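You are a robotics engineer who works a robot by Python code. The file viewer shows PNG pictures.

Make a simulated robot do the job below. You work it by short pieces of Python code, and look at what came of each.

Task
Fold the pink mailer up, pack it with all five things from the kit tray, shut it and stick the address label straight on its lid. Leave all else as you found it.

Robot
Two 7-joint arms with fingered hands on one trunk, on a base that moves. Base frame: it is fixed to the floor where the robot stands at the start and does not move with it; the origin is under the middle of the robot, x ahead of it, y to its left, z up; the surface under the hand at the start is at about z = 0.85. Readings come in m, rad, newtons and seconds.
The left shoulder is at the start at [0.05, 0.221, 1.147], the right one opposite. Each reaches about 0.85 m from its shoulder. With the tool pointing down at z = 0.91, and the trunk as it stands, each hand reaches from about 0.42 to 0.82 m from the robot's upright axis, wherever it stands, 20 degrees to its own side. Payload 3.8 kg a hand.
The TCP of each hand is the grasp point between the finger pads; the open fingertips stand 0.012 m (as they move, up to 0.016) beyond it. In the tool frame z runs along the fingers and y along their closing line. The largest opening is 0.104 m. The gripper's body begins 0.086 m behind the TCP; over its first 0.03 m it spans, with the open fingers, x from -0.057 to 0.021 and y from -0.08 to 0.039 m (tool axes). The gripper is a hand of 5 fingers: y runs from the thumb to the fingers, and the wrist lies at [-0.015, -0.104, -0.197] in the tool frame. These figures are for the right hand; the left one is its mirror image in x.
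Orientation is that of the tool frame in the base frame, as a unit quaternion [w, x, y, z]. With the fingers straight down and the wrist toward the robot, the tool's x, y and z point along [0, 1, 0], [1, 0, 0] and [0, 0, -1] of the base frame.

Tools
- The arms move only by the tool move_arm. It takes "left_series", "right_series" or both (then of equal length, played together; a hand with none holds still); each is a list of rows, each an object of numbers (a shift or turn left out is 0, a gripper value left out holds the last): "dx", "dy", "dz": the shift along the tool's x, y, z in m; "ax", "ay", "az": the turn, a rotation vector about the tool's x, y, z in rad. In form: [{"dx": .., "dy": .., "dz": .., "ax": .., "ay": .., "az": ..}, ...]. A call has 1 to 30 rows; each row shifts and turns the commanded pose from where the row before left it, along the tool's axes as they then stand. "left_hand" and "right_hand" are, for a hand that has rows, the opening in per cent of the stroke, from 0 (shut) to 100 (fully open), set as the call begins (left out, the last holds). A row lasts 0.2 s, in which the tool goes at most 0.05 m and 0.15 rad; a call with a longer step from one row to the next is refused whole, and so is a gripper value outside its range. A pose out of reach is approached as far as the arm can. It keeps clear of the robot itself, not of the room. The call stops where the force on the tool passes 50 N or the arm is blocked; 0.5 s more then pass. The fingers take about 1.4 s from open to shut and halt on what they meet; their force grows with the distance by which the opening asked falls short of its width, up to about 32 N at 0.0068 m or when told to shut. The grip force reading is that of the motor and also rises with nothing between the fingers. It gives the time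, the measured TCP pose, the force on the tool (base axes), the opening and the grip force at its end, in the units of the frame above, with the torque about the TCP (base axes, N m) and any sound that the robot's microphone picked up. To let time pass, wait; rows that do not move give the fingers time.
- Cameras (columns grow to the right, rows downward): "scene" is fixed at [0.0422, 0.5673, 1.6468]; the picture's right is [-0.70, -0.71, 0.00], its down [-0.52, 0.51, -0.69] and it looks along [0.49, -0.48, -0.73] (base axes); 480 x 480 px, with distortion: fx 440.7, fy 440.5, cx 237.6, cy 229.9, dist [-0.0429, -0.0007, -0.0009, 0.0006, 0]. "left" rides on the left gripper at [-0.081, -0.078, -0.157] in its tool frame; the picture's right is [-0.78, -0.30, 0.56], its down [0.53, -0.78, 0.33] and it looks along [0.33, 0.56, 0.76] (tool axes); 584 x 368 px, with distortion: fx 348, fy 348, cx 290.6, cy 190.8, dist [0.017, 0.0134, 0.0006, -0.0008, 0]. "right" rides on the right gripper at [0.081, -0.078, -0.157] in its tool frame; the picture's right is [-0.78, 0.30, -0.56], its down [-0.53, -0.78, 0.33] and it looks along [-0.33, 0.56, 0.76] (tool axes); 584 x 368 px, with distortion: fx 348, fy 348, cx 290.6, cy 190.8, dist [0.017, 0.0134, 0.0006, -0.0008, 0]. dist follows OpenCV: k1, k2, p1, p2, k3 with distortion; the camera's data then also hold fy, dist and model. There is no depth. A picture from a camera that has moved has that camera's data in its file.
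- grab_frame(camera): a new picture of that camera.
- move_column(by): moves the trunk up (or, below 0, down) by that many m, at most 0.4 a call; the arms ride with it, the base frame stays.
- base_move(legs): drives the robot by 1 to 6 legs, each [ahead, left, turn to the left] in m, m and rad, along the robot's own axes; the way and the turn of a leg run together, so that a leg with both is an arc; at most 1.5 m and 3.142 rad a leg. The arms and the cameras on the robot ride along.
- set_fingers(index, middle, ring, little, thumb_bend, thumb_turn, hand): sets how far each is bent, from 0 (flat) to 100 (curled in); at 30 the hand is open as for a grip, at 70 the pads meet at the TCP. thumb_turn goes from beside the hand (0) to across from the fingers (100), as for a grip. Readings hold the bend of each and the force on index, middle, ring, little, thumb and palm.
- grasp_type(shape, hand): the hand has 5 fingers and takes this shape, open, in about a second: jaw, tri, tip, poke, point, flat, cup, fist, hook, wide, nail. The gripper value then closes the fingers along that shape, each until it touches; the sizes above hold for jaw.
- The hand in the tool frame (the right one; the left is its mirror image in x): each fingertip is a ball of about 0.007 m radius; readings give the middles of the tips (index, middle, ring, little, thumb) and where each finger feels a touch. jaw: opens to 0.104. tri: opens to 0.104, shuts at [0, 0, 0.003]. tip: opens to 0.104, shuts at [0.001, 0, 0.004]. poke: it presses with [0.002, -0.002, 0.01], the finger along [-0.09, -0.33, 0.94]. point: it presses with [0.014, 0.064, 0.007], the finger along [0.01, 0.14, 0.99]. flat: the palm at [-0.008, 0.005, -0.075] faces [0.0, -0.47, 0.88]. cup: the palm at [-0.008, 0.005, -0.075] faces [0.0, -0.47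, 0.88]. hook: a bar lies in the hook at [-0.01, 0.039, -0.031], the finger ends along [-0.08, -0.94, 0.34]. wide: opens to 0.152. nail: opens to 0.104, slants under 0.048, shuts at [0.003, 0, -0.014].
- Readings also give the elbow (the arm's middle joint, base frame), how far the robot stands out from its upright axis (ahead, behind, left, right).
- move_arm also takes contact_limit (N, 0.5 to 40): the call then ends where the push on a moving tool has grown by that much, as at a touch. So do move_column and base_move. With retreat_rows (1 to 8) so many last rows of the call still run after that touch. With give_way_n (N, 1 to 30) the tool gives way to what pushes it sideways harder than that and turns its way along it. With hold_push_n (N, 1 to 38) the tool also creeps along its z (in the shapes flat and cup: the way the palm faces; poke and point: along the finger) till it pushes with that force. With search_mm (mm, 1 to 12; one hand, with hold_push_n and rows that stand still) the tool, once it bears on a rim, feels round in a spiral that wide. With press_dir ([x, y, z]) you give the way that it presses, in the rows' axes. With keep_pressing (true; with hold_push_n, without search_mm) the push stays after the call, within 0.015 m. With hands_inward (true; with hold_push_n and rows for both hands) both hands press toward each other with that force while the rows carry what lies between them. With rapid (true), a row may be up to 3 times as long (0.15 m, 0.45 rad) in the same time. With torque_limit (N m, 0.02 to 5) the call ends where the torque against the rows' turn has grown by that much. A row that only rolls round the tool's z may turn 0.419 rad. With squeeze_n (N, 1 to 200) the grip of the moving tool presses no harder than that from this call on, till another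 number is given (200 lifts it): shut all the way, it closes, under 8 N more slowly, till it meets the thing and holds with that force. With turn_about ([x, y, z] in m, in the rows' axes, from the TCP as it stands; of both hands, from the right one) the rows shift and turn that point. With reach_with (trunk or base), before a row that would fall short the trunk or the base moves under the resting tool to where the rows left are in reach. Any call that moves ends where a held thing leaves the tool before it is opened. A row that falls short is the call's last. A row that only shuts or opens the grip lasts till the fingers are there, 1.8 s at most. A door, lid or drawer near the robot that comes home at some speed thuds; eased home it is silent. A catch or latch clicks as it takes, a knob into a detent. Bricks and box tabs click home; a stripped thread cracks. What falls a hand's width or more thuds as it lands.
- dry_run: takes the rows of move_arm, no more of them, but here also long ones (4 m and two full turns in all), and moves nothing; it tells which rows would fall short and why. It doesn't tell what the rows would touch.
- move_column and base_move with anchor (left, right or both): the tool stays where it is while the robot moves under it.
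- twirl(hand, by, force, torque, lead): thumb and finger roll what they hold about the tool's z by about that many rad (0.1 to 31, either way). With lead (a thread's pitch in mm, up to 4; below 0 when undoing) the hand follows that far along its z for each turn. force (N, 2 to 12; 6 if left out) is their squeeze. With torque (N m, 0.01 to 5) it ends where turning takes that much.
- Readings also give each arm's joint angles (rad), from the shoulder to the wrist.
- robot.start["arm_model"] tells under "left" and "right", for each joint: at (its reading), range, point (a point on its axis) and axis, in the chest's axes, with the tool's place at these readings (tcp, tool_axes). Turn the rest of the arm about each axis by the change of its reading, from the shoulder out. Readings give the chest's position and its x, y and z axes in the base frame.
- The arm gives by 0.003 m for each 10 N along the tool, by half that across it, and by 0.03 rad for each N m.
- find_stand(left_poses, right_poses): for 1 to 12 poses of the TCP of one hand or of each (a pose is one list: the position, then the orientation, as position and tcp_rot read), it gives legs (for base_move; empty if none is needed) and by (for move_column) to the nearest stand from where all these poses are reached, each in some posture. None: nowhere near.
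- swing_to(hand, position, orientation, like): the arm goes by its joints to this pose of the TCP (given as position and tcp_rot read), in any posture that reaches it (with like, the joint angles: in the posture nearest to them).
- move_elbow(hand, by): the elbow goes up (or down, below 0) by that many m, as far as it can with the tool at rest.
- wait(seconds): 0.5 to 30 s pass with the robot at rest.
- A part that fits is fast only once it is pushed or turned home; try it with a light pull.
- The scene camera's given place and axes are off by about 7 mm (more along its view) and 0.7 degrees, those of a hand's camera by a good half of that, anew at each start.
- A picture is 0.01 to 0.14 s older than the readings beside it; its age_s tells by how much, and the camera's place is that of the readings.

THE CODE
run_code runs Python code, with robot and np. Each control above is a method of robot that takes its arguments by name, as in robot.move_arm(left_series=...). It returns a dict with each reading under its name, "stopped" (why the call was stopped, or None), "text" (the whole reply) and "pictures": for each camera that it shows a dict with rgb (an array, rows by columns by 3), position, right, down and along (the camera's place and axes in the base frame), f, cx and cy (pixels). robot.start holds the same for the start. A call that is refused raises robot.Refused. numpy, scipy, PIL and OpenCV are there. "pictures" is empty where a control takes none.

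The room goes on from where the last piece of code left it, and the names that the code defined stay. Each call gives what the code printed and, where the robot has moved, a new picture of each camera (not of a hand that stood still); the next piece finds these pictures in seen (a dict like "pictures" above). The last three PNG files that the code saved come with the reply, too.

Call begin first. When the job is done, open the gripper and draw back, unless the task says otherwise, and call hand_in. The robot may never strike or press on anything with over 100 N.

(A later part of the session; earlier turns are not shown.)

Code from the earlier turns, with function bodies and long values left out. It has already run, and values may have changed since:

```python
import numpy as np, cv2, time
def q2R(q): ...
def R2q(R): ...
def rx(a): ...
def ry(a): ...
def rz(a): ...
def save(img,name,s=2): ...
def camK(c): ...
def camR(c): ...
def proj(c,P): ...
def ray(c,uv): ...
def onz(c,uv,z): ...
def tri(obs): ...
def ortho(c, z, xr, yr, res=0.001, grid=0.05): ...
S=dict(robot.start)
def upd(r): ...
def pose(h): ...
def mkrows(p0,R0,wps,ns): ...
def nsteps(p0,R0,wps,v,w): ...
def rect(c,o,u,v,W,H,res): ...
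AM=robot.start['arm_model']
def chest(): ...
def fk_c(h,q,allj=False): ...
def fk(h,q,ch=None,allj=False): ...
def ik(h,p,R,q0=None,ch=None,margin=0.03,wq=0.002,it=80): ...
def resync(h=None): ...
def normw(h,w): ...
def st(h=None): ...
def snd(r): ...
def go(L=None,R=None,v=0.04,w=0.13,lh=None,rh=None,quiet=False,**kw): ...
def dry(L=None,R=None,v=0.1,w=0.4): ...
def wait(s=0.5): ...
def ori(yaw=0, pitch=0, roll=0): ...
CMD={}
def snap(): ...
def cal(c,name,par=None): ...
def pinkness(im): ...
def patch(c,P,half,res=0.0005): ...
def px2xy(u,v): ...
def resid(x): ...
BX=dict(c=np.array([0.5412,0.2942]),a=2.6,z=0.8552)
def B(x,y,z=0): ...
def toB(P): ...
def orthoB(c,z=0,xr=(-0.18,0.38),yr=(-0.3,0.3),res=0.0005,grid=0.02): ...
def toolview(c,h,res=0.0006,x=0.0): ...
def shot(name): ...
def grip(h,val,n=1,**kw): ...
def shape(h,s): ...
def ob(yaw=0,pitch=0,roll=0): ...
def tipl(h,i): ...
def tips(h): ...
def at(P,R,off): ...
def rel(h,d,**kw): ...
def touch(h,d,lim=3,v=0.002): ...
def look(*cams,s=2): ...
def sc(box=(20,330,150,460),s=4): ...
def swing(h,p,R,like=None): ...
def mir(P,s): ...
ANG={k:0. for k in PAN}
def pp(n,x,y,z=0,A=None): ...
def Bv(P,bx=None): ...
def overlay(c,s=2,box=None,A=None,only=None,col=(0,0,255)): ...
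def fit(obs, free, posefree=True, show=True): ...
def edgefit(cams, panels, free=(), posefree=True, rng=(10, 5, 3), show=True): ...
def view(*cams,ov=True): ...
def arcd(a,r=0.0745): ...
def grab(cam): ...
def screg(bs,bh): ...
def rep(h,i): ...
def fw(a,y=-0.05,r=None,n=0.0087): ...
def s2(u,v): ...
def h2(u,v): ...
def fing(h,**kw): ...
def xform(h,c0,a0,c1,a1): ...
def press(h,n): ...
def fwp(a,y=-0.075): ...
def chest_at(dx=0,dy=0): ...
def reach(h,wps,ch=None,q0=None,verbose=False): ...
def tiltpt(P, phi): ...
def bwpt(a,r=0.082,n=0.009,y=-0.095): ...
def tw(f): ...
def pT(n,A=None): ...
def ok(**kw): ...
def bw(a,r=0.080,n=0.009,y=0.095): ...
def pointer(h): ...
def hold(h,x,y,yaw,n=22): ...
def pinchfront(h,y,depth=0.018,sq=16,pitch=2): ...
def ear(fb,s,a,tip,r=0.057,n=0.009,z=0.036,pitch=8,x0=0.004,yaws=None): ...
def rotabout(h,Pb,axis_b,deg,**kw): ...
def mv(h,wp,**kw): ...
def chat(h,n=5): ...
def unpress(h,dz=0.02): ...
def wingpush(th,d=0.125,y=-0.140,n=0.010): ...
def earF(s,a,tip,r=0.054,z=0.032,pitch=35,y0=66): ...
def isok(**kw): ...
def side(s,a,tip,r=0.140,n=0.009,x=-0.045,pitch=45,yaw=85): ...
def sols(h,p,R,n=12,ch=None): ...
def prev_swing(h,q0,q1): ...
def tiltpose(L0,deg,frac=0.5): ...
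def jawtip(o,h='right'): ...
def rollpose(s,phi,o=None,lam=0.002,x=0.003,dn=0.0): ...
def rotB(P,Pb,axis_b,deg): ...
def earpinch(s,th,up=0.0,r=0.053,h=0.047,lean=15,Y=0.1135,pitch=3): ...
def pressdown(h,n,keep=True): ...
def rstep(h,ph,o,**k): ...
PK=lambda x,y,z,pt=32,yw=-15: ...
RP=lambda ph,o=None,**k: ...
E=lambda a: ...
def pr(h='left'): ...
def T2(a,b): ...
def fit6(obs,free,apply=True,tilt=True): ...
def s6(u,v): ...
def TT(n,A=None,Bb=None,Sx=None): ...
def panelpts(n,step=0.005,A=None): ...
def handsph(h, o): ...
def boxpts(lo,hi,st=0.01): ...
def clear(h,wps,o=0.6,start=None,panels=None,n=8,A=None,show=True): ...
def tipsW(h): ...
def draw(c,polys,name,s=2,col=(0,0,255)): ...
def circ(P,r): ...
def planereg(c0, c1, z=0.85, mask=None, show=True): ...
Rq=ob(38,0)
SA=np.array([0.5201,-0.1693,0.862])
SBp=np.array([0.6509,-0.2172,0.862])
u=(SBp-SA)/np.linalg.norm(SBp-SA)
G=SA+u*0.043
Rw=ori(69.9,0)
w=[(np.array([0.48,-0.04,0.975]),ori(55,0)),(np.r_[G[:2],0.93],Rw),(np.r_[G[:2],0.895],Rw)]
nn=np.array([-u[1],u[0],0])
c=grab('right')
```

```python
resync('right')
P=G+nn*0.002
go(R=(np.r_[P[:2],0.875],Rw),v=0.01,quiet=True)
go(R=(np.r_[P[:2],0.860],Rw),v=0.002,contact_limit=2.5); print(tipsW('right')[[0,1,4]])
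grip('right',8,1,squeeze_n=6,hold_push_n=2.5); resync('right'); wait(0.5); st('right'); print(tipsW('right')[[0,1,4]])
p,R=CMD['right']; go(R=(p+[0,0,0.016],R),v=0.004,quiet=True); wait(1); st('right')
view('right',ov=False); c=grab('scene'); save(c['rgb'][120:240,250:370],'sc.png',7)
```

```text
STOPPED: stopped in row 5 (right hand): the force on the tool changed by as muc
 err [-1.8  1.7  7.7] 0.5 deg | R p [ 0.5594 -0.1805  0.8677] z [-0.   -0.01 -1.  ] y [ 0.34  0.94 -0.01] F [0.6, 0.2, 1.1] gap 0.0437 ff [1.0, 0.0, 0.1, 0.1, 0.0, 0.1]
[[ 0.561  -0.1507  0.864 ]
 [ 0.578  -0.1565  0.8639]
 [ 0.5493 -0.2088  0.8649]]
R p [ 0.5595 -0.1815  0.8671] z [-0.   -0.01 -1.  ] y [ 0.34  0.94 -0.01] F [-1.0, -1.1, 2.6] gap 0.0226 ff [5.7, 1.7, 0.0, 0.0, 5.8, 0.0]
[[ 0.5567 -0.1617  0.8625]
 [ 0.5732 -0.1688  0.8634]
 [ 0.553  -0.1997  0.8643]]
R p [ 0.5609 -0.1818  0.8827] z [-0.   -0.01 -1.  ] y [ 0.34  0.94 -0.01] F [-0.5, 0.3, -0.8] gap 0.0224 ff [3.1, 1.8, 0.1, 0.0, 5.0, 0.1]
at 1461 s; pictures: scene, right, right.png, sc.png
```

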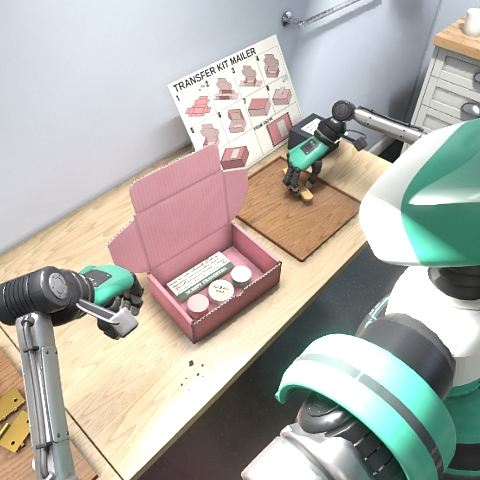

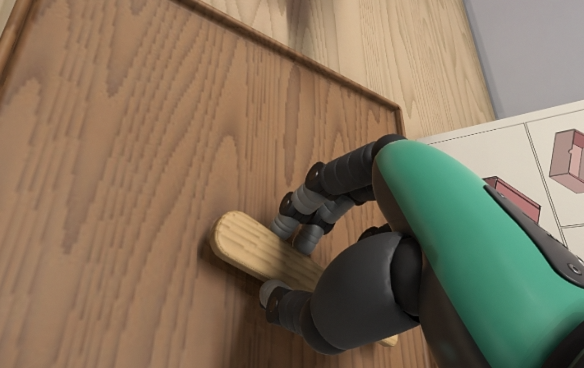

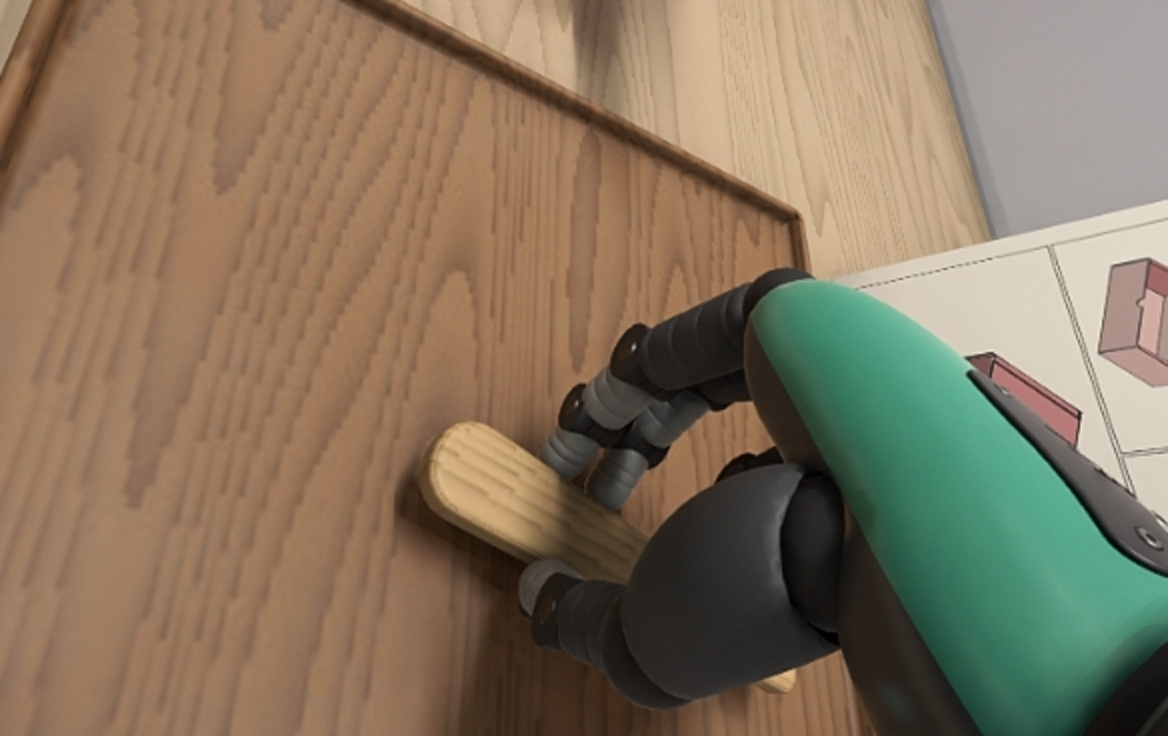

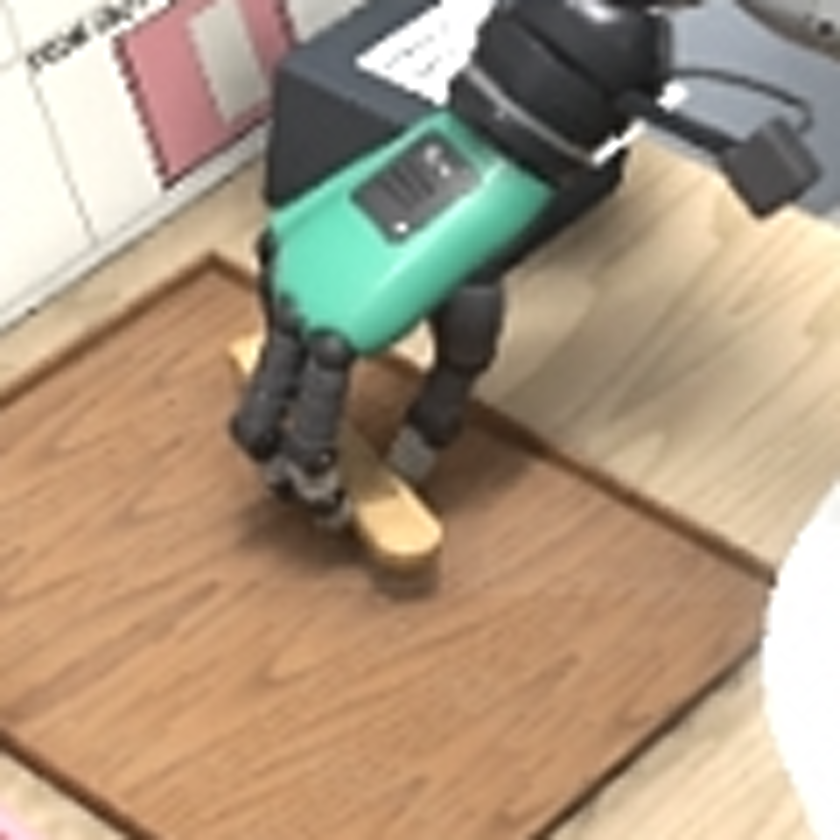

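```python
Rq=ob(0,10)
w=[(np.array([0.54,-0.16,0.91]),Rw),(np.array([0.48,-0.03,0.962]),ori(35,0)),(B(-0.005,-0.08,0.112),ob(0,3)),(B(0.015,0.031,0.105),Rq)]
print(isok(R=w)); print(clear('right',w+[(B(0.027,0.031,0.026),Rq)],0.25,show=True))
go(R=w,v=0.018,w=0.08,quiet=True); wait(0.5); resync('right'); st('right')
go(R=(B(0.024,0.031,0.055),Rq),v=0.012,quiet=True); wait(0.5); print(tips('right')[[0,1,4]])
view('right','left')
```

```text
ok
  leg 0 clear 86 mm ('disp', 'cuff', np.float64(0.125))
  leg 1 clear 48 mm ('wR', 'fing', np.float64(1.0))
  leg 2 clear 23 mm ('sR', 'thumb', np.float64(0.75))
  leg 3 clear 25 mm ('lid', 'fing', np.float64(1.0))
  leg 4 clear 4 mm ('back', 'fing', np.float64(1.0))
0.004161770848545326
R p [0.5135 0.2213 0.9604] z [ 0.17 -0.01 -0.98] y [ 0.98 -0.08  0.17] F [0.1, 0.4, -0.2] gap 0.0201 ff [3.0, 1.6, 0.0, 0.0, 4.6, 0.1]
[[0.0434 0.0408 0.0521]
 [0.0427 0.0234 0.0529]
 [0.0064 0.0311 0.047 ]]
at 1470 s; pictures: scene, right, right.png, left.png
```

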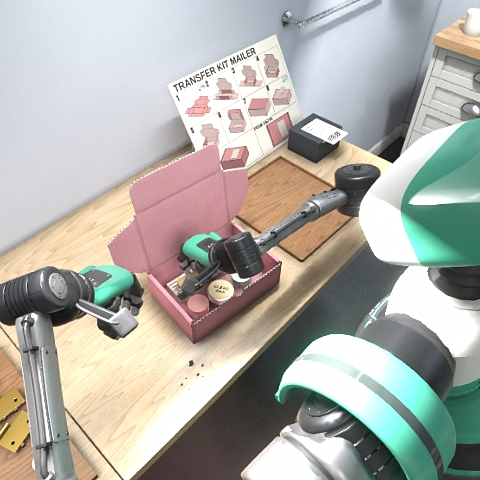

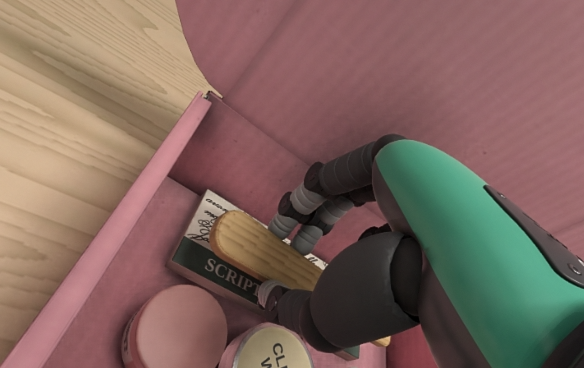

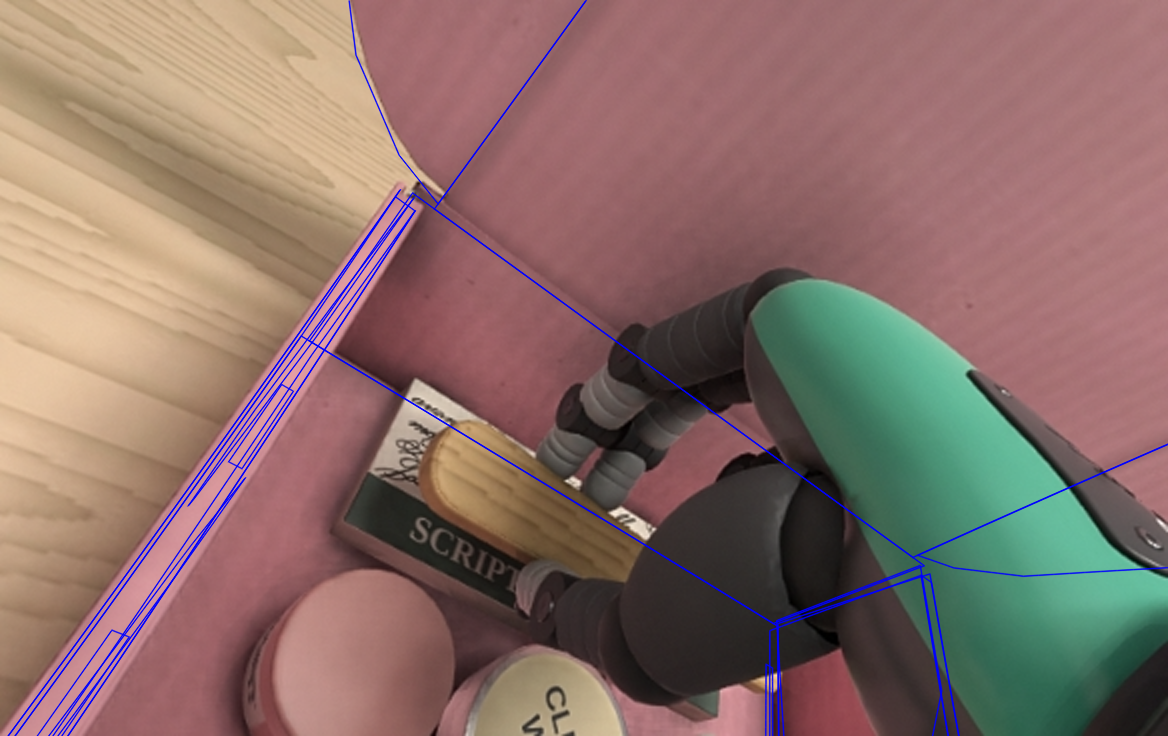

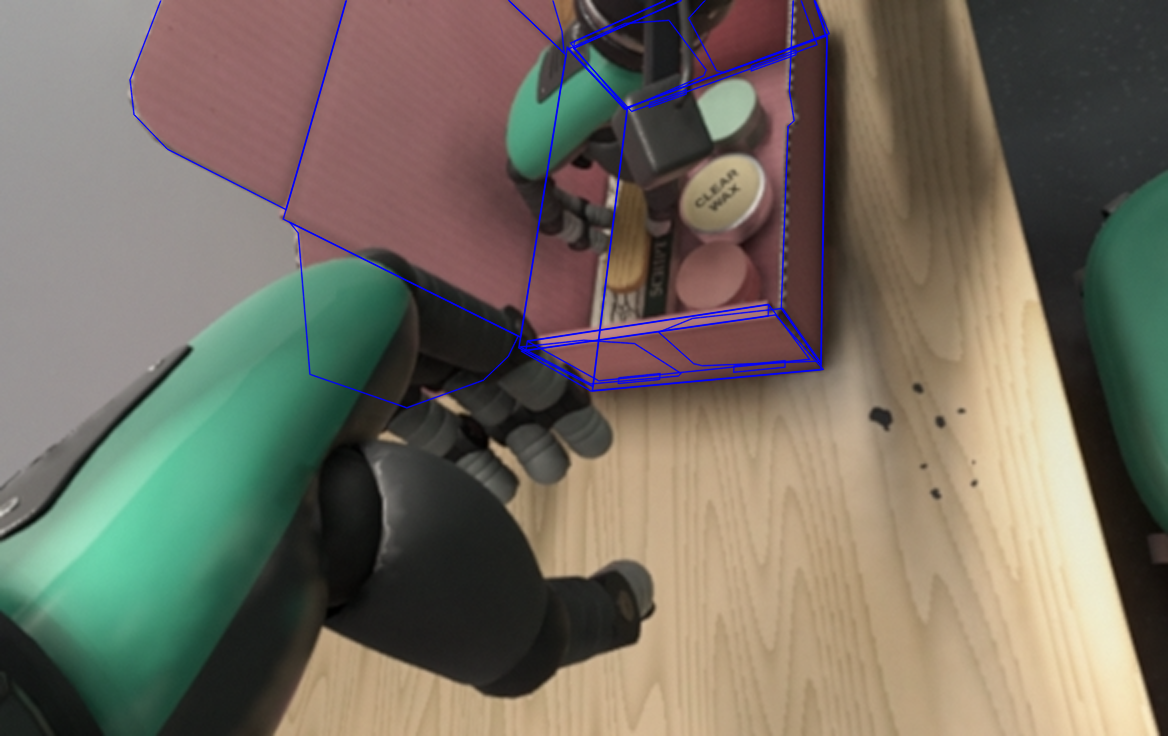

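```python
rel('right',[0.003,0.0,-0.018],v=0.006,quiet=True)
touch('right',[0,0,-0.018],lim=2); print(tips('right')[[0,1,4]])
grip('right',28,3); wait(0.5); st('right')
rel('right',[-0.002,0,0.018],v=0.006,quiet=True); rel('right',[-0.025,0,0.08],v=0.02,quiet=True)
go(R=(B(-0.02,-0.06,0.13),ob(35,0)),v=0.025,quiet=True); wait(0.6)
view('right','left','scene')
```

```text
STOPPED: stopped in row 8 (right hand): the force on the tool changed by as muc
 err [2.3 0.8 6.5] 0.2 deg | R p [0.5288 0.2216 0.8794] z [ 0.17 -0.01 -0.98] y [ 0.98 -0.08  0.17] F [-0.1, -0.3, 0.6] gap 0.0208 ff [3.2, 2.1, 0.1, 0.0, 5.3, 0.2]
[[0.0475 0.0413 0.0242]
 [0.0469 0.0224 0.0252]
 [0.0124 0.0328 0.02  ]]
R p [0.529  0.2216 0.8793] z [ 0.17 -0.01 -0.98] y [ 0.98 -0.08  0.17] F [0.1, 0.4, 0.6] gap 0.028 ff [0.1, 0.0, 0.0, 0.1, 0.1, 0.0]
at 1480 s; pictures: scene, right, right.png, left.png, scene.png
```

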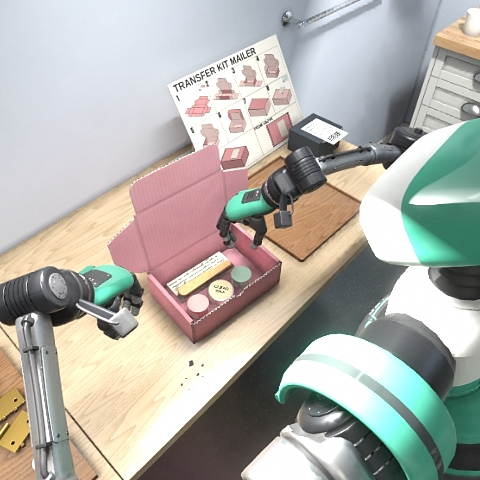

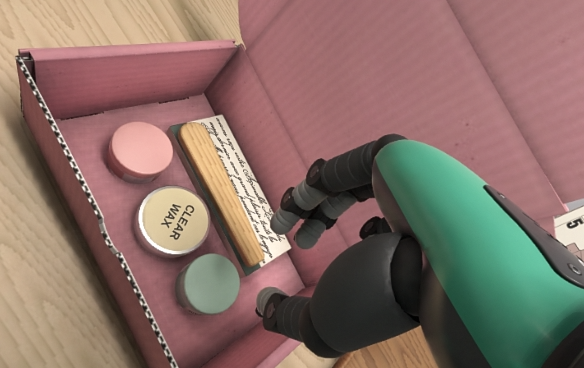

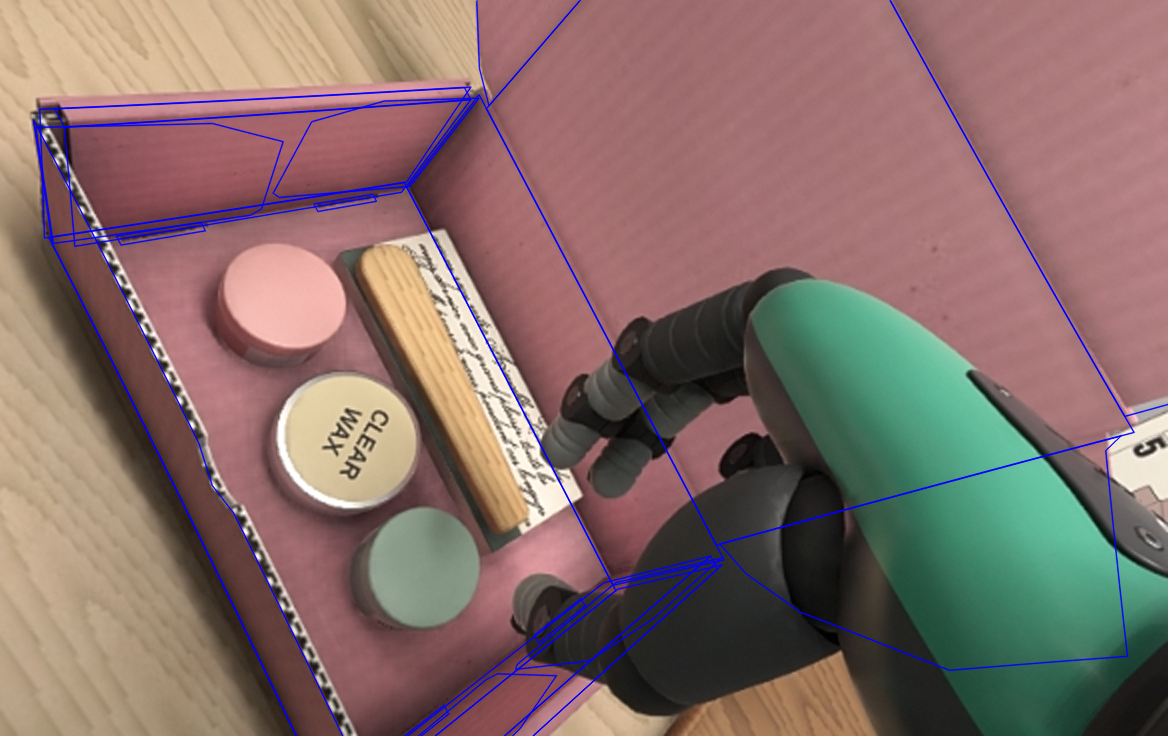

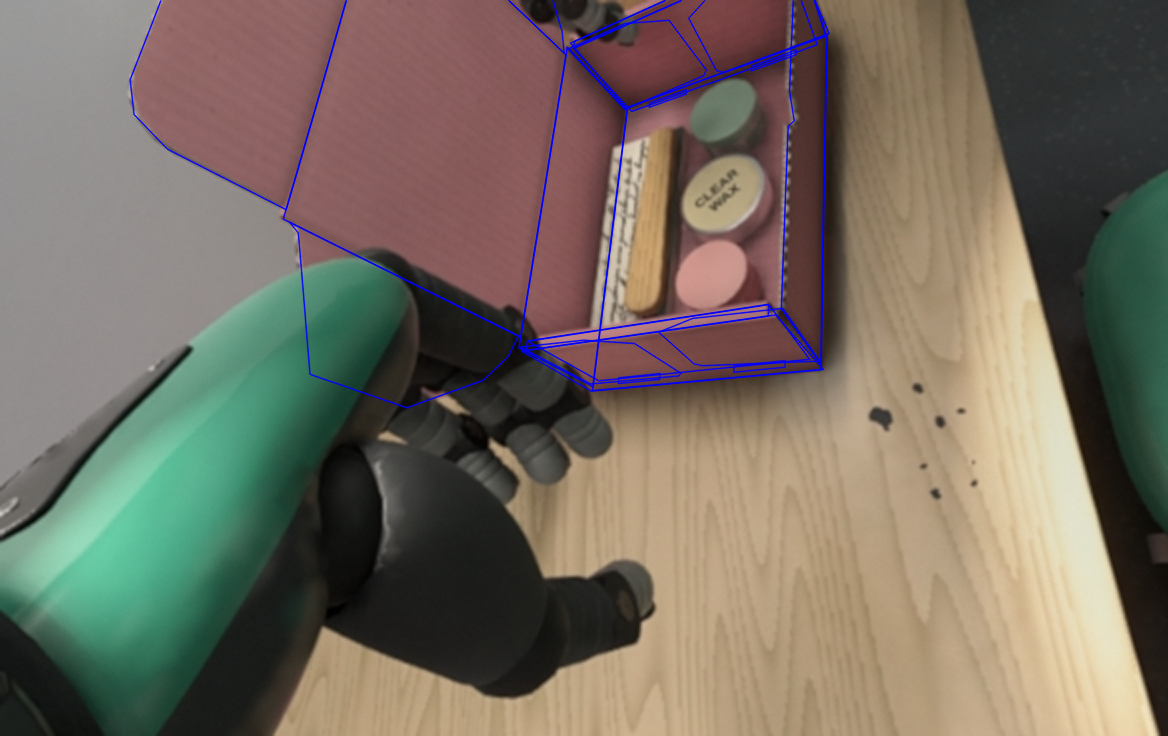

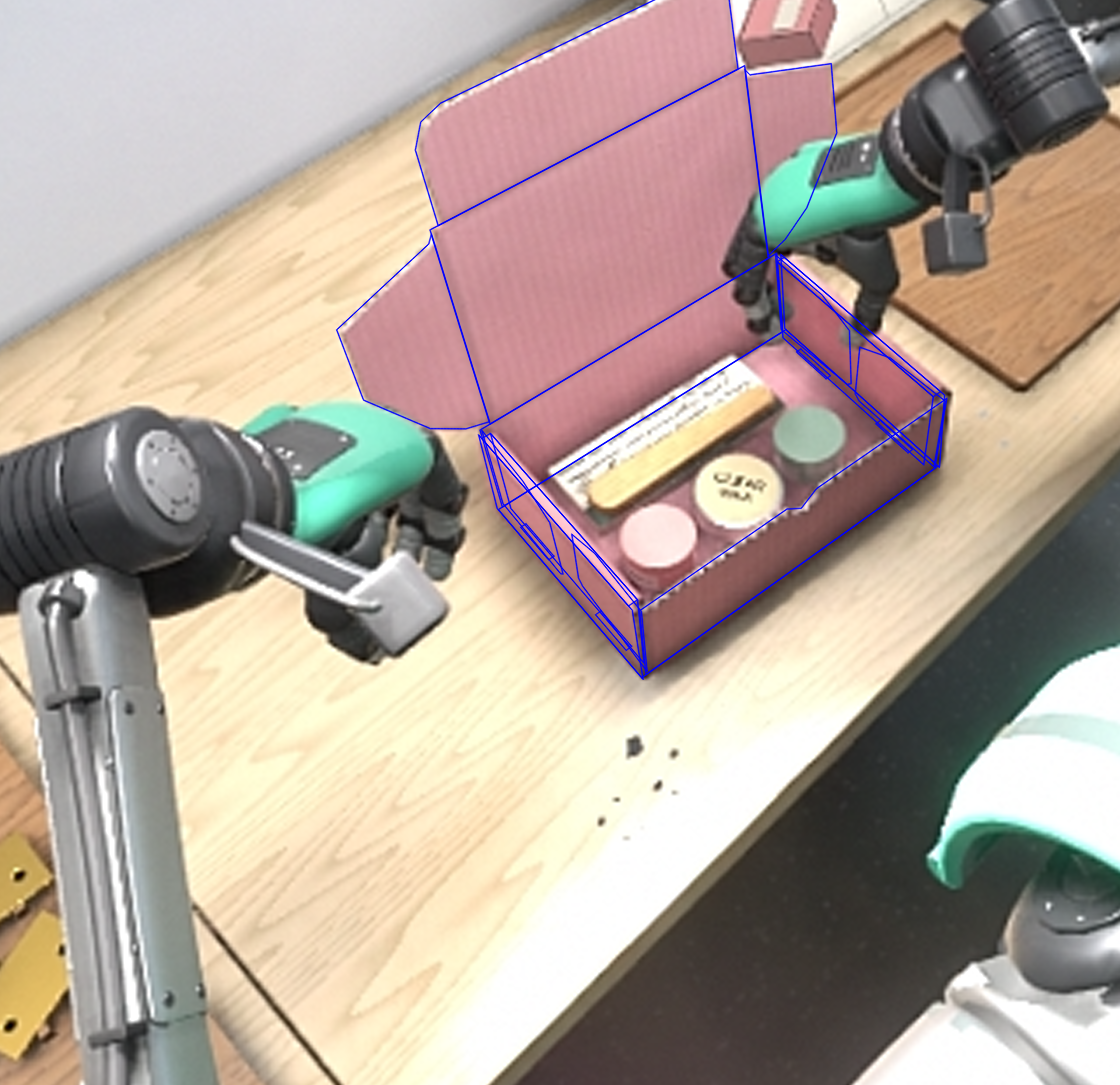

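```python
def drive(ahead,left,turn=0.0,anchor='both'):
    wait(0.6); A0={h:grab(h) for h in ('left','right')}
    r=upd(robot.base_move(legs=[[ahead,left,turn]],**({'anchor':anchor} if anchor else {}))); snd(r); print(r['stopped'],S['robot x, y, heading'])
    wait(0.8); resync(); out=[]
    for h in A0:
        try: out.append(planereg(A0[h],grab(h)))
        except Exception as e: print(h,'no reg',e)
    return out
def applyreg(Ts):
    b0=dict(BX); BX['c']=np.mean([(R@np.r_[b0['c'],0]+t)[:2] for R,t,a_ in Ts],0); BX['a']=b0['a']+np.mean([a_ for R,t,a_ in Ts]); screg(b0,BX); print(BX)
grip('right',40,1,squeeze_n=200)
Ts=drive(-0.045,0.06)
applyreg(Ts); st()
view('scene','right','left')
```

```text
None [-0.0073, 0.1928, 0.031]
n 777 centre [0.4813 0.3368] shift mm,deg [-0.18  1.4   0.07] med 0.29
n 766 centre [0.5178 0.2293] shift mm,deg [-0.1   0.03 -0.04] med 0.2
{'c': array([0.4971, 0.1928]), 'a': np.float64(-4.478844559120021), 'z': np.float64(0.8538735172763556)}
L p [0.4397 0.4337 1.0588] z [-0.  0. -1.] y [ 0.42 -0.91 -0.  ] F [1.0, 0.5, -0.2] gap 0.0293 ff [0.0, 0.0, 0.1, 0.0, 0.0, 0.1]
R p [0.4729 0.1361 0.9822] z [ 0. -0. -1.] y [ 0.86  0.51 -0.  ] F [-0.1, 0.0, -0.2] gap 0.0383 ff [0.0, 0.0, 0.0, 0.1, 0.0, 0.0]
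at 1484 s; pictures: scene, right, scene.png, right.png, left.png
```

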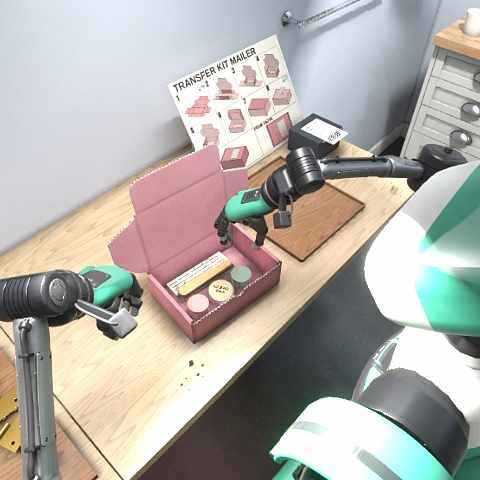

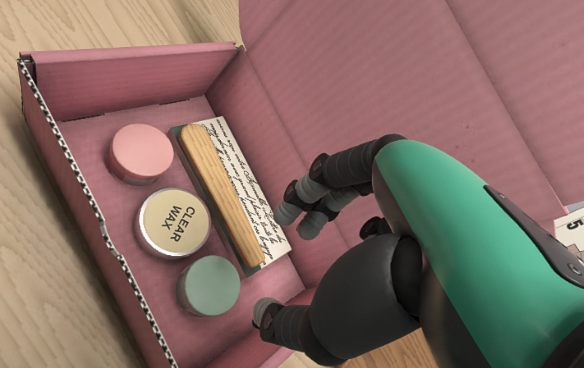

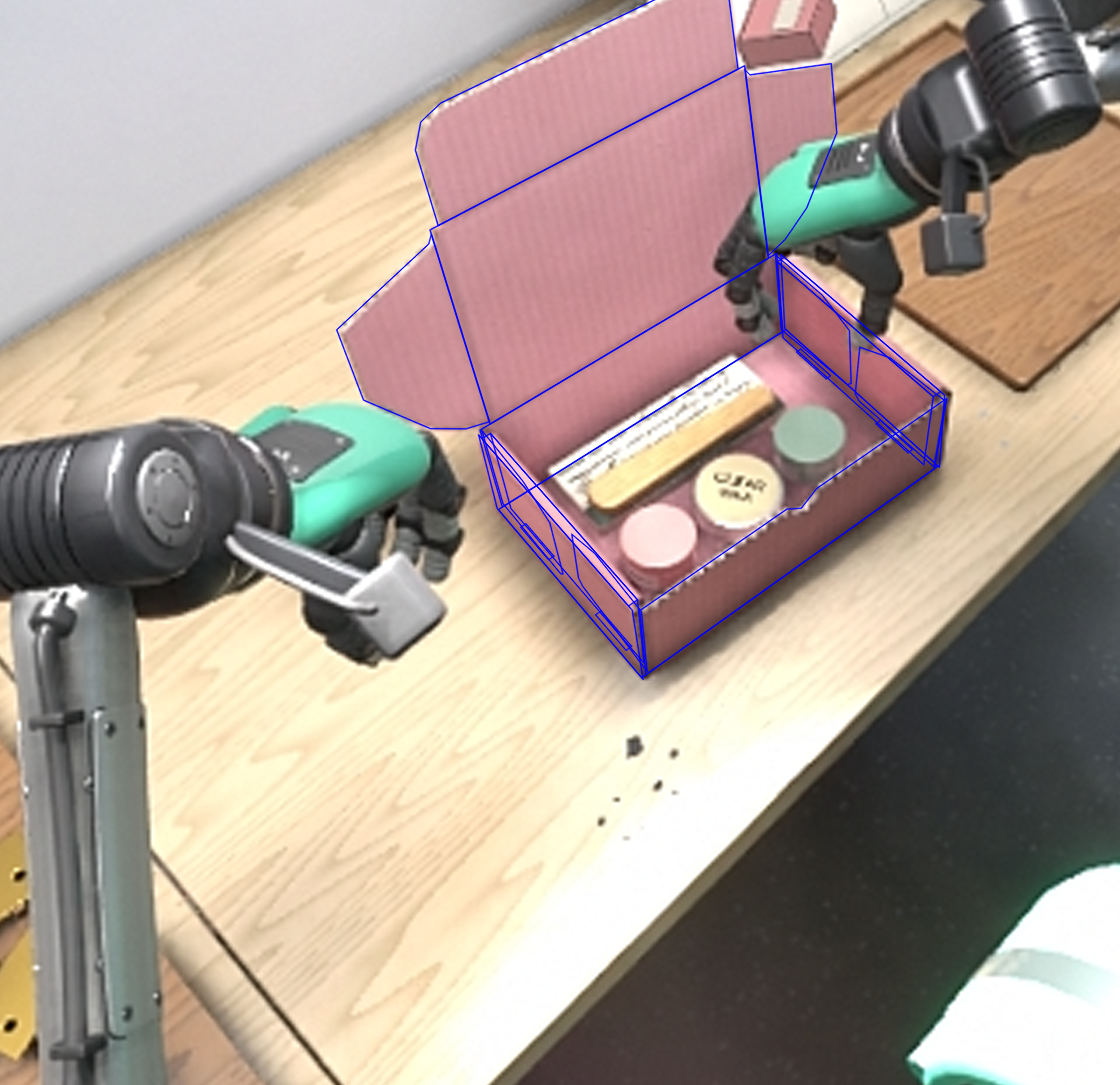

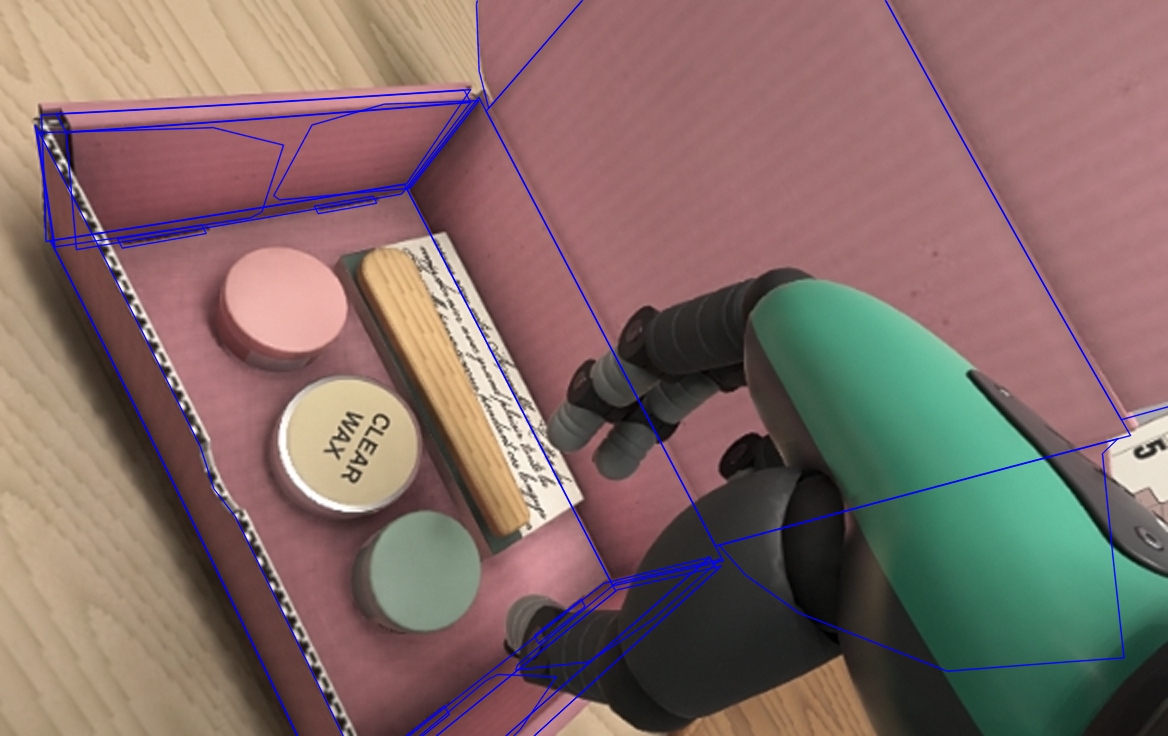

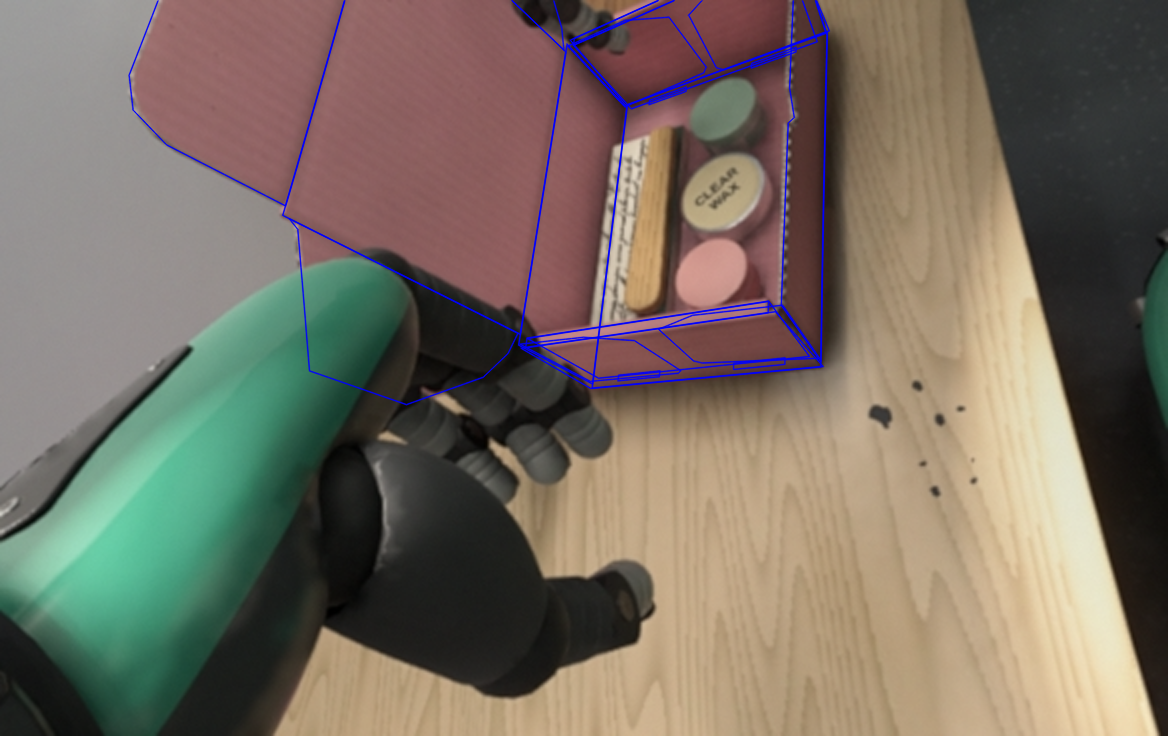

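```python
def Rside(s,beta,gam=15):
    b_,g_=np.radians([beta,gam]); z=np.array([np.sin(b_)*np.cos(g_),-s*np.cos(b_)*np.cos(g_),-np.sin(g_)]); y=np.array([np.cos(b_),s*np.sin(b_),0])
    return rz(BX['a'])@np.array([np.cross(y,z),y,z]).T
def pokeoff(h): return np.array([0.003 if h=='right' else -0.003,0.0,0.003])
def wingpose(s,th,r=0.054,u=0.243,n=0.008,gam=15):
    k='wL' if s>0 else 'wR'; A=dict(ANG); A[k]=th
    P=pp(k,u,s*(0.107+r),-n,A); beta=np.interp(th,[0,50,135],[0,5,40])
    return at(B(*P),Rside(s,beta,gam),pokeoff('left' if s>0 else 'right'))
def tuckpinch(y,r=0.016,up=0.0):
    P=pp('tuck',0.300+r+up,y,0); return (B(*P),ob(0,-2))
wA=[(B(-0.02,-0.02,0.22),ob(10,0)),(B(0.02,0.05,0.33),ob(0,0)),tuckpinch(0.068,up=0.08),tuckpinch(0.068)]
print([toB(x[0]) for x in wA]); print(isok(R=wA)); clear('right',wA,0.5)
wB=[(B(0.0,0.25,0.2),Rside(1,0,50)),wingpose(1,-15,r=0.09),wingpose(1,-10)]+[wingpose(1,t) for t in (0,30,60,90,115,138)]
print([toB(x[0]) for x in wB]); print(isok(L=wB))
for t in (0,30,60,90,115,138): print(t,ik('left',*wingpose(1,t))[0].round(2))
print(S['left_joint angles'],AM['left']['range'])
```

```text
[array([-0.02, -0.02,  0.22]), array([0.02, 0.05, 0.33]), array([0.1114, 0.068 , 0.3178]), array([0.1015, 0.068 , 0.2384])]
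ok
  leg 0 clear 37 mm ('lid', 'fing', np.float64(0.125))
  leg 1 clear 47 mm ('tuck', 'fing', np.float64(0.5))
  leg 2 clear 18 mm ('tuck', 'fing', np.float64(0.625))
  leg 3 clear 14 mm ('tuck', 'palm', np.float64(1.0))
[array([0.  , 0.25, 0.2 ]), array([0.1233, 0.1955, 0.16  ]), array([0.1097, 0.1625, 0.1617]), array([0.1005, 0.1647, 0.1628]), array([0.0724, 0.1614, 0.1663]), array([0.0495, 0.1446, 0.1691]), array([0.0376, 0.1184, 0.1704]), array([0.0387, 0.0946, 0.1702]), array([0.0484, 0.075 , 0.169 ])]
ok
0 [ 0.85  0.72 -0.48  1.42  1.93 -0.88  0.38]
30 [ 0.74  0.83 -0.47  1.63  1.91 -0.75  0.49]
60 [ 0.66  0.97 -0.51  1.86  1.75 -0.53  0.75]
90 [ 0.54  0.96 -0.49  2.1   0.88 -0.47  1.61]
115 [ 0.41  0.67 -0.38  2.21  0.4  -0.75  1.79]
138 [ 0.39  0.44 -0.42  2.22  0.09 -0.91  1.85]
[1.1, 1.086, -0.49, 1.925, 1.765, -1.566, -0.415] [[-1.15192, 2.96706], [-0.40143, 2.56563], [-2.56563, 2.56563], [0.03491, 2.51327], [-2.86234, 2.86234], [-2.00713, 2.00713], [-3.00197, 3.00197]]
at 1484 s; pictures: scene
```

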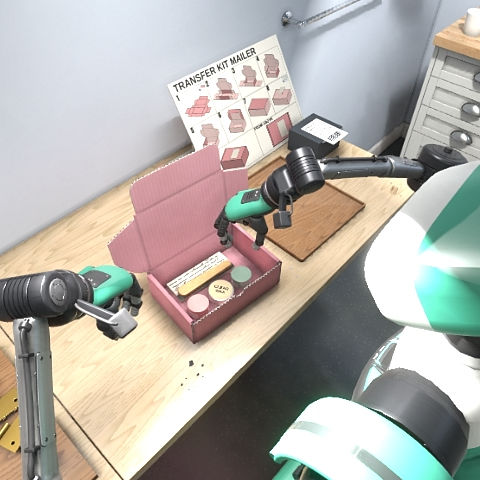

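```python
shape('right','jaw'); 
go(R=wA[:3],rh=50,v=0.035,quiet=True)
shape('left','poke')
go(L=wB[:2],v=0.025,quiet=True); wait(0.8)
st(); print(S['left_elbow'],S['right_elbow']); print(S['left_fingertips']); print(tips('right')); print(tips('left')[0])
view('scene','right','left')
```

```text
L p [0.6363 0.378  1.0135] z [-0.08 -0.96 -0.26] y [ 1.   -0.08  0.  ] F [0.3, 0.7, -0.4] gap 0.0 ff [0.0, 0.0, 0.1, 0.1, 0.0, 0.0]
R p [0.6129 0.2524 1.1719] z [-0.04  0.01 -1.  ] y [ 1.   -0.08 -0.04] F [-0.5, -0.6, -0.3] gap 0.051 ff [0.0, 0.1, 0.0, 0.0, 0.0, 0.0]
[0.223, 0.5868, 0.9946] [0.3223, 0.0024, 1.2493]
[[-0.0024, 0.0005, 0.0031], [0.0092, -0.0045, -0.0469], [0.0251, -0.007, -0.0564], [0.0372, -0.0095, -0.0609], [-0.0064, -0.002, -0.0408]]
[[0.1436 0.0741 0.3129]
 [0.1426 0.057  0.3121]
 [0.1451 0.0403 0.3171]
 [0.1469 0.0262 0.3281]
 [0.0776 0.0681 0.3167]]
[0.1248 0.1919 0.1611]
at 1494 s; pictures: scene, right, left, scene.png, right.png, left.png
```

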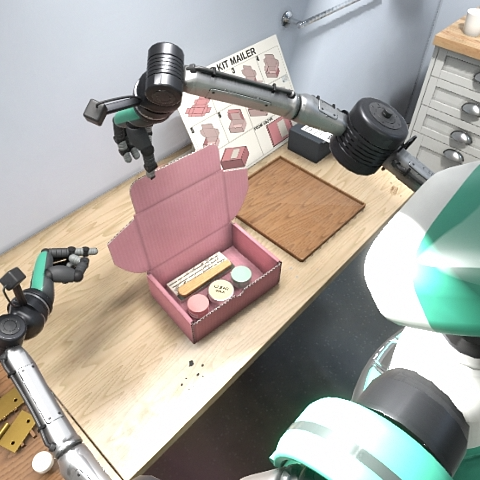

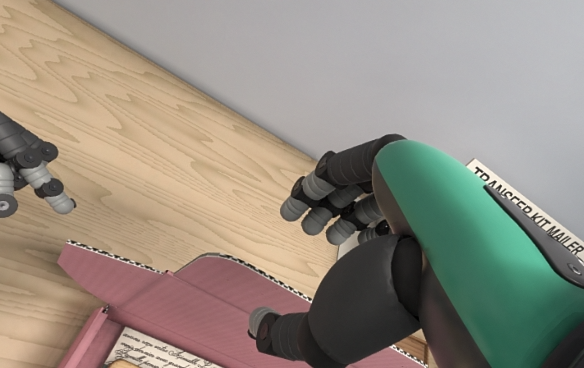

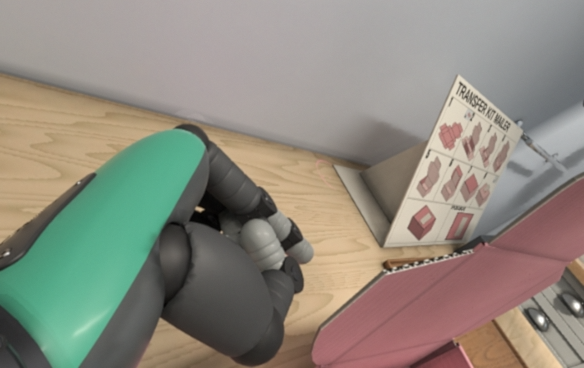

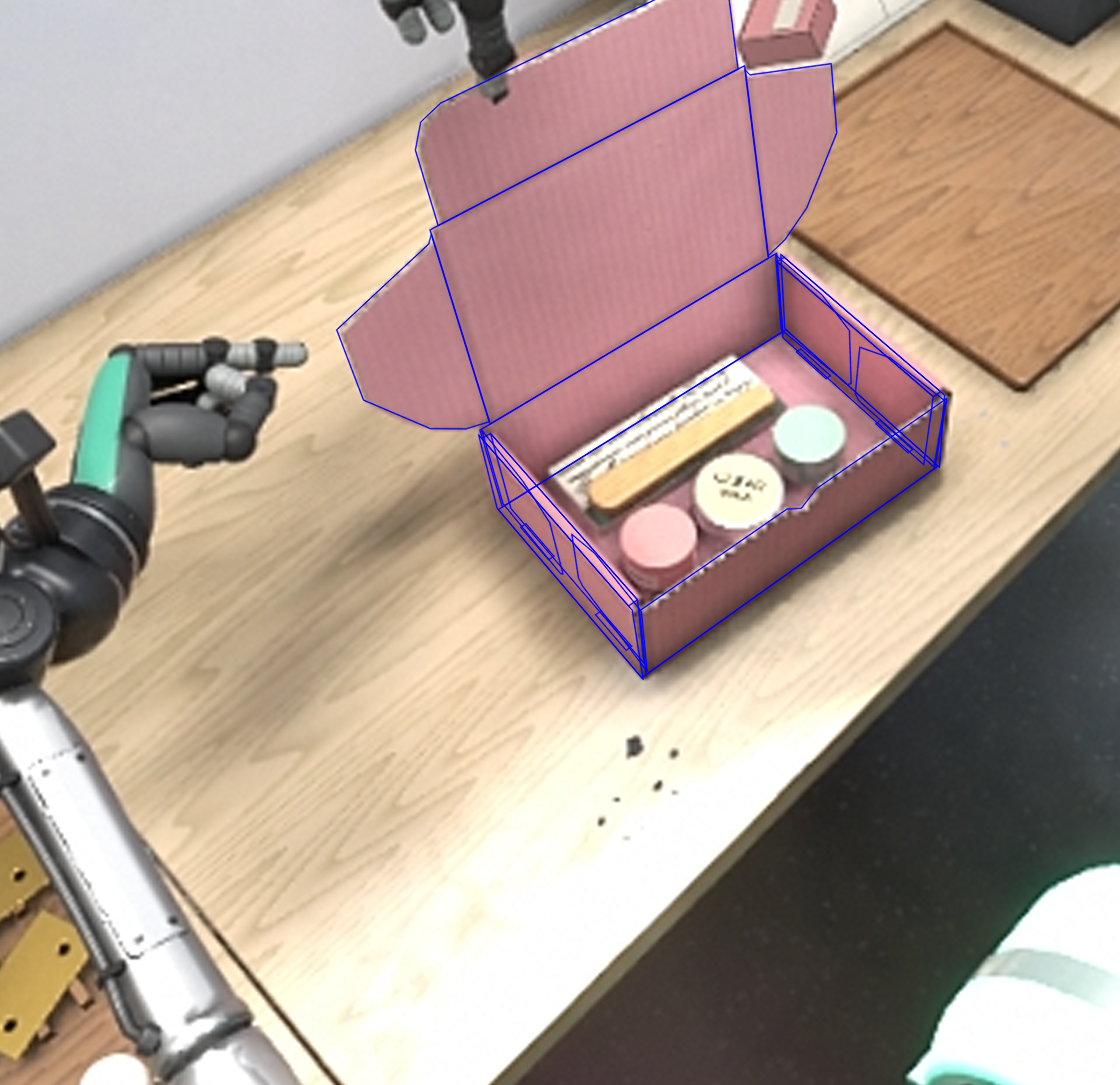

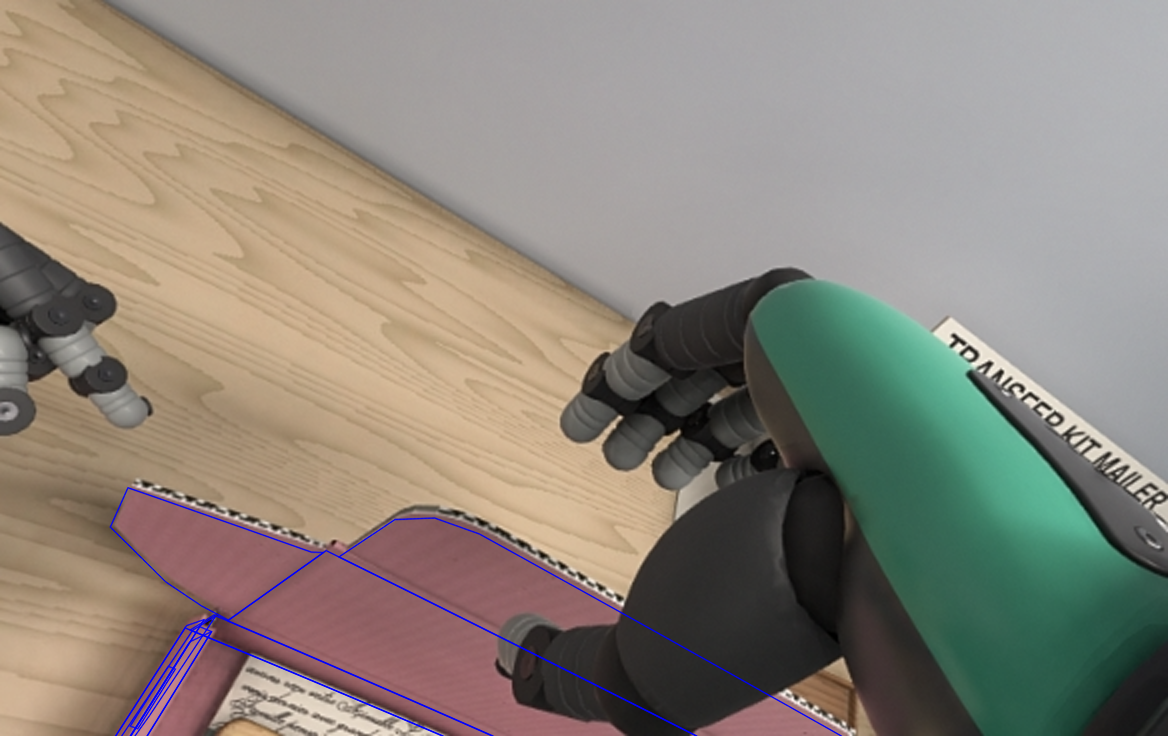

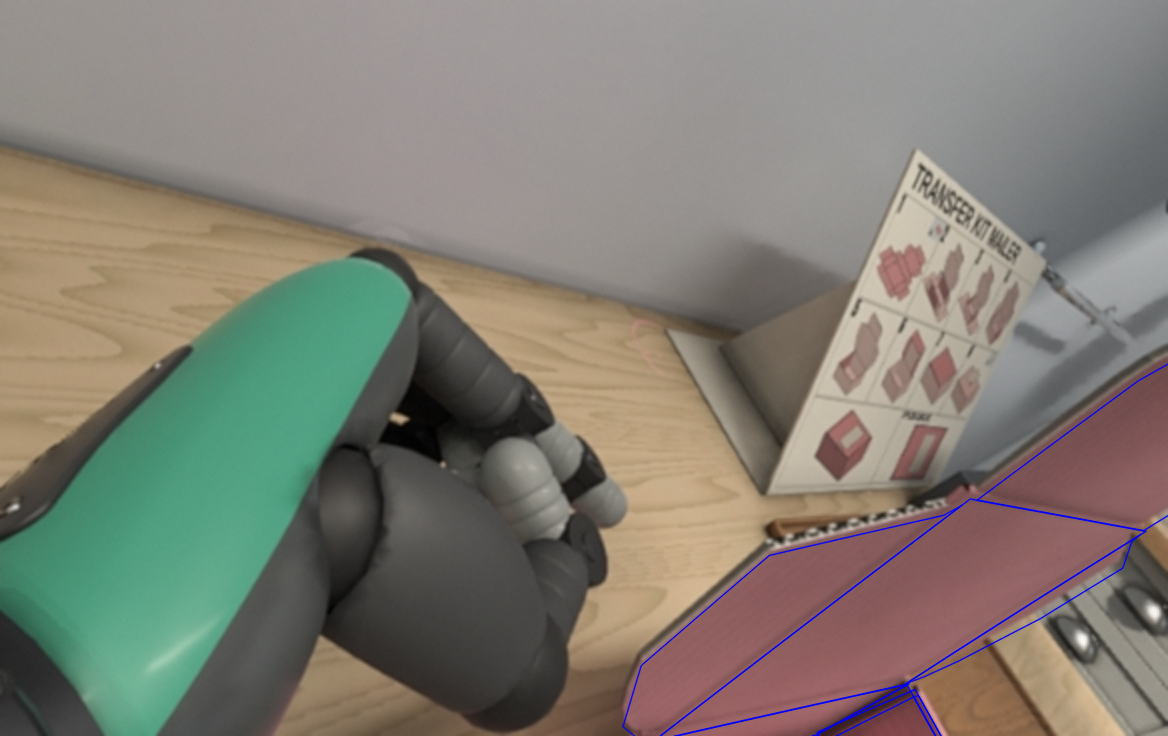

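```python
def tuckpinch(y,r=0.016,up=0.0):
    P=pp('tuck',0.300+r+up,y,-0.002); return (B(*P),ob(0,-2))
resync('right')
go(R=tuckpinch(0.068,r=0.02),rh=40,v=0.012,quiet=True); wait(0.5); print(toB(pose('right')[0]),toB(tuckpinch(0.068,r=0.02)[0]))
grip('right',14,3,squeeze_n=8); grip('right',0,4,squeeze_n=8); grip('right',0,4,squeeze_n=26); wait(0.5); st('right'); print(tips('right'),S['right_mean force'])
view('scene','right','left')
```

```text
[0.1044 0.0653 0.241 ] [0.104  0.068  0.2421]
R p [0.6063 0.2495 1.0948] z [-0.04  0.   -1.  ] y [ 1.   -0.08 -0.04] F [0.3, -1.1, 0.2] gap 0.0 ff [15.0, 3.8, 2.3, 2.4, 23.6, 0.1]
[[0.1093 0.0723 0.2368]
 [0.1086 0.0552 0.2378]
 [0.1071 0.0383 0.2412]
 [0.107  0.0217 0.2528]
 [0.0979 0.0662 0.2376]] [-0.07, -1.09, 0.47]
at 1502 s; pictures: scene, right, scene.png, right.png, left.png
```

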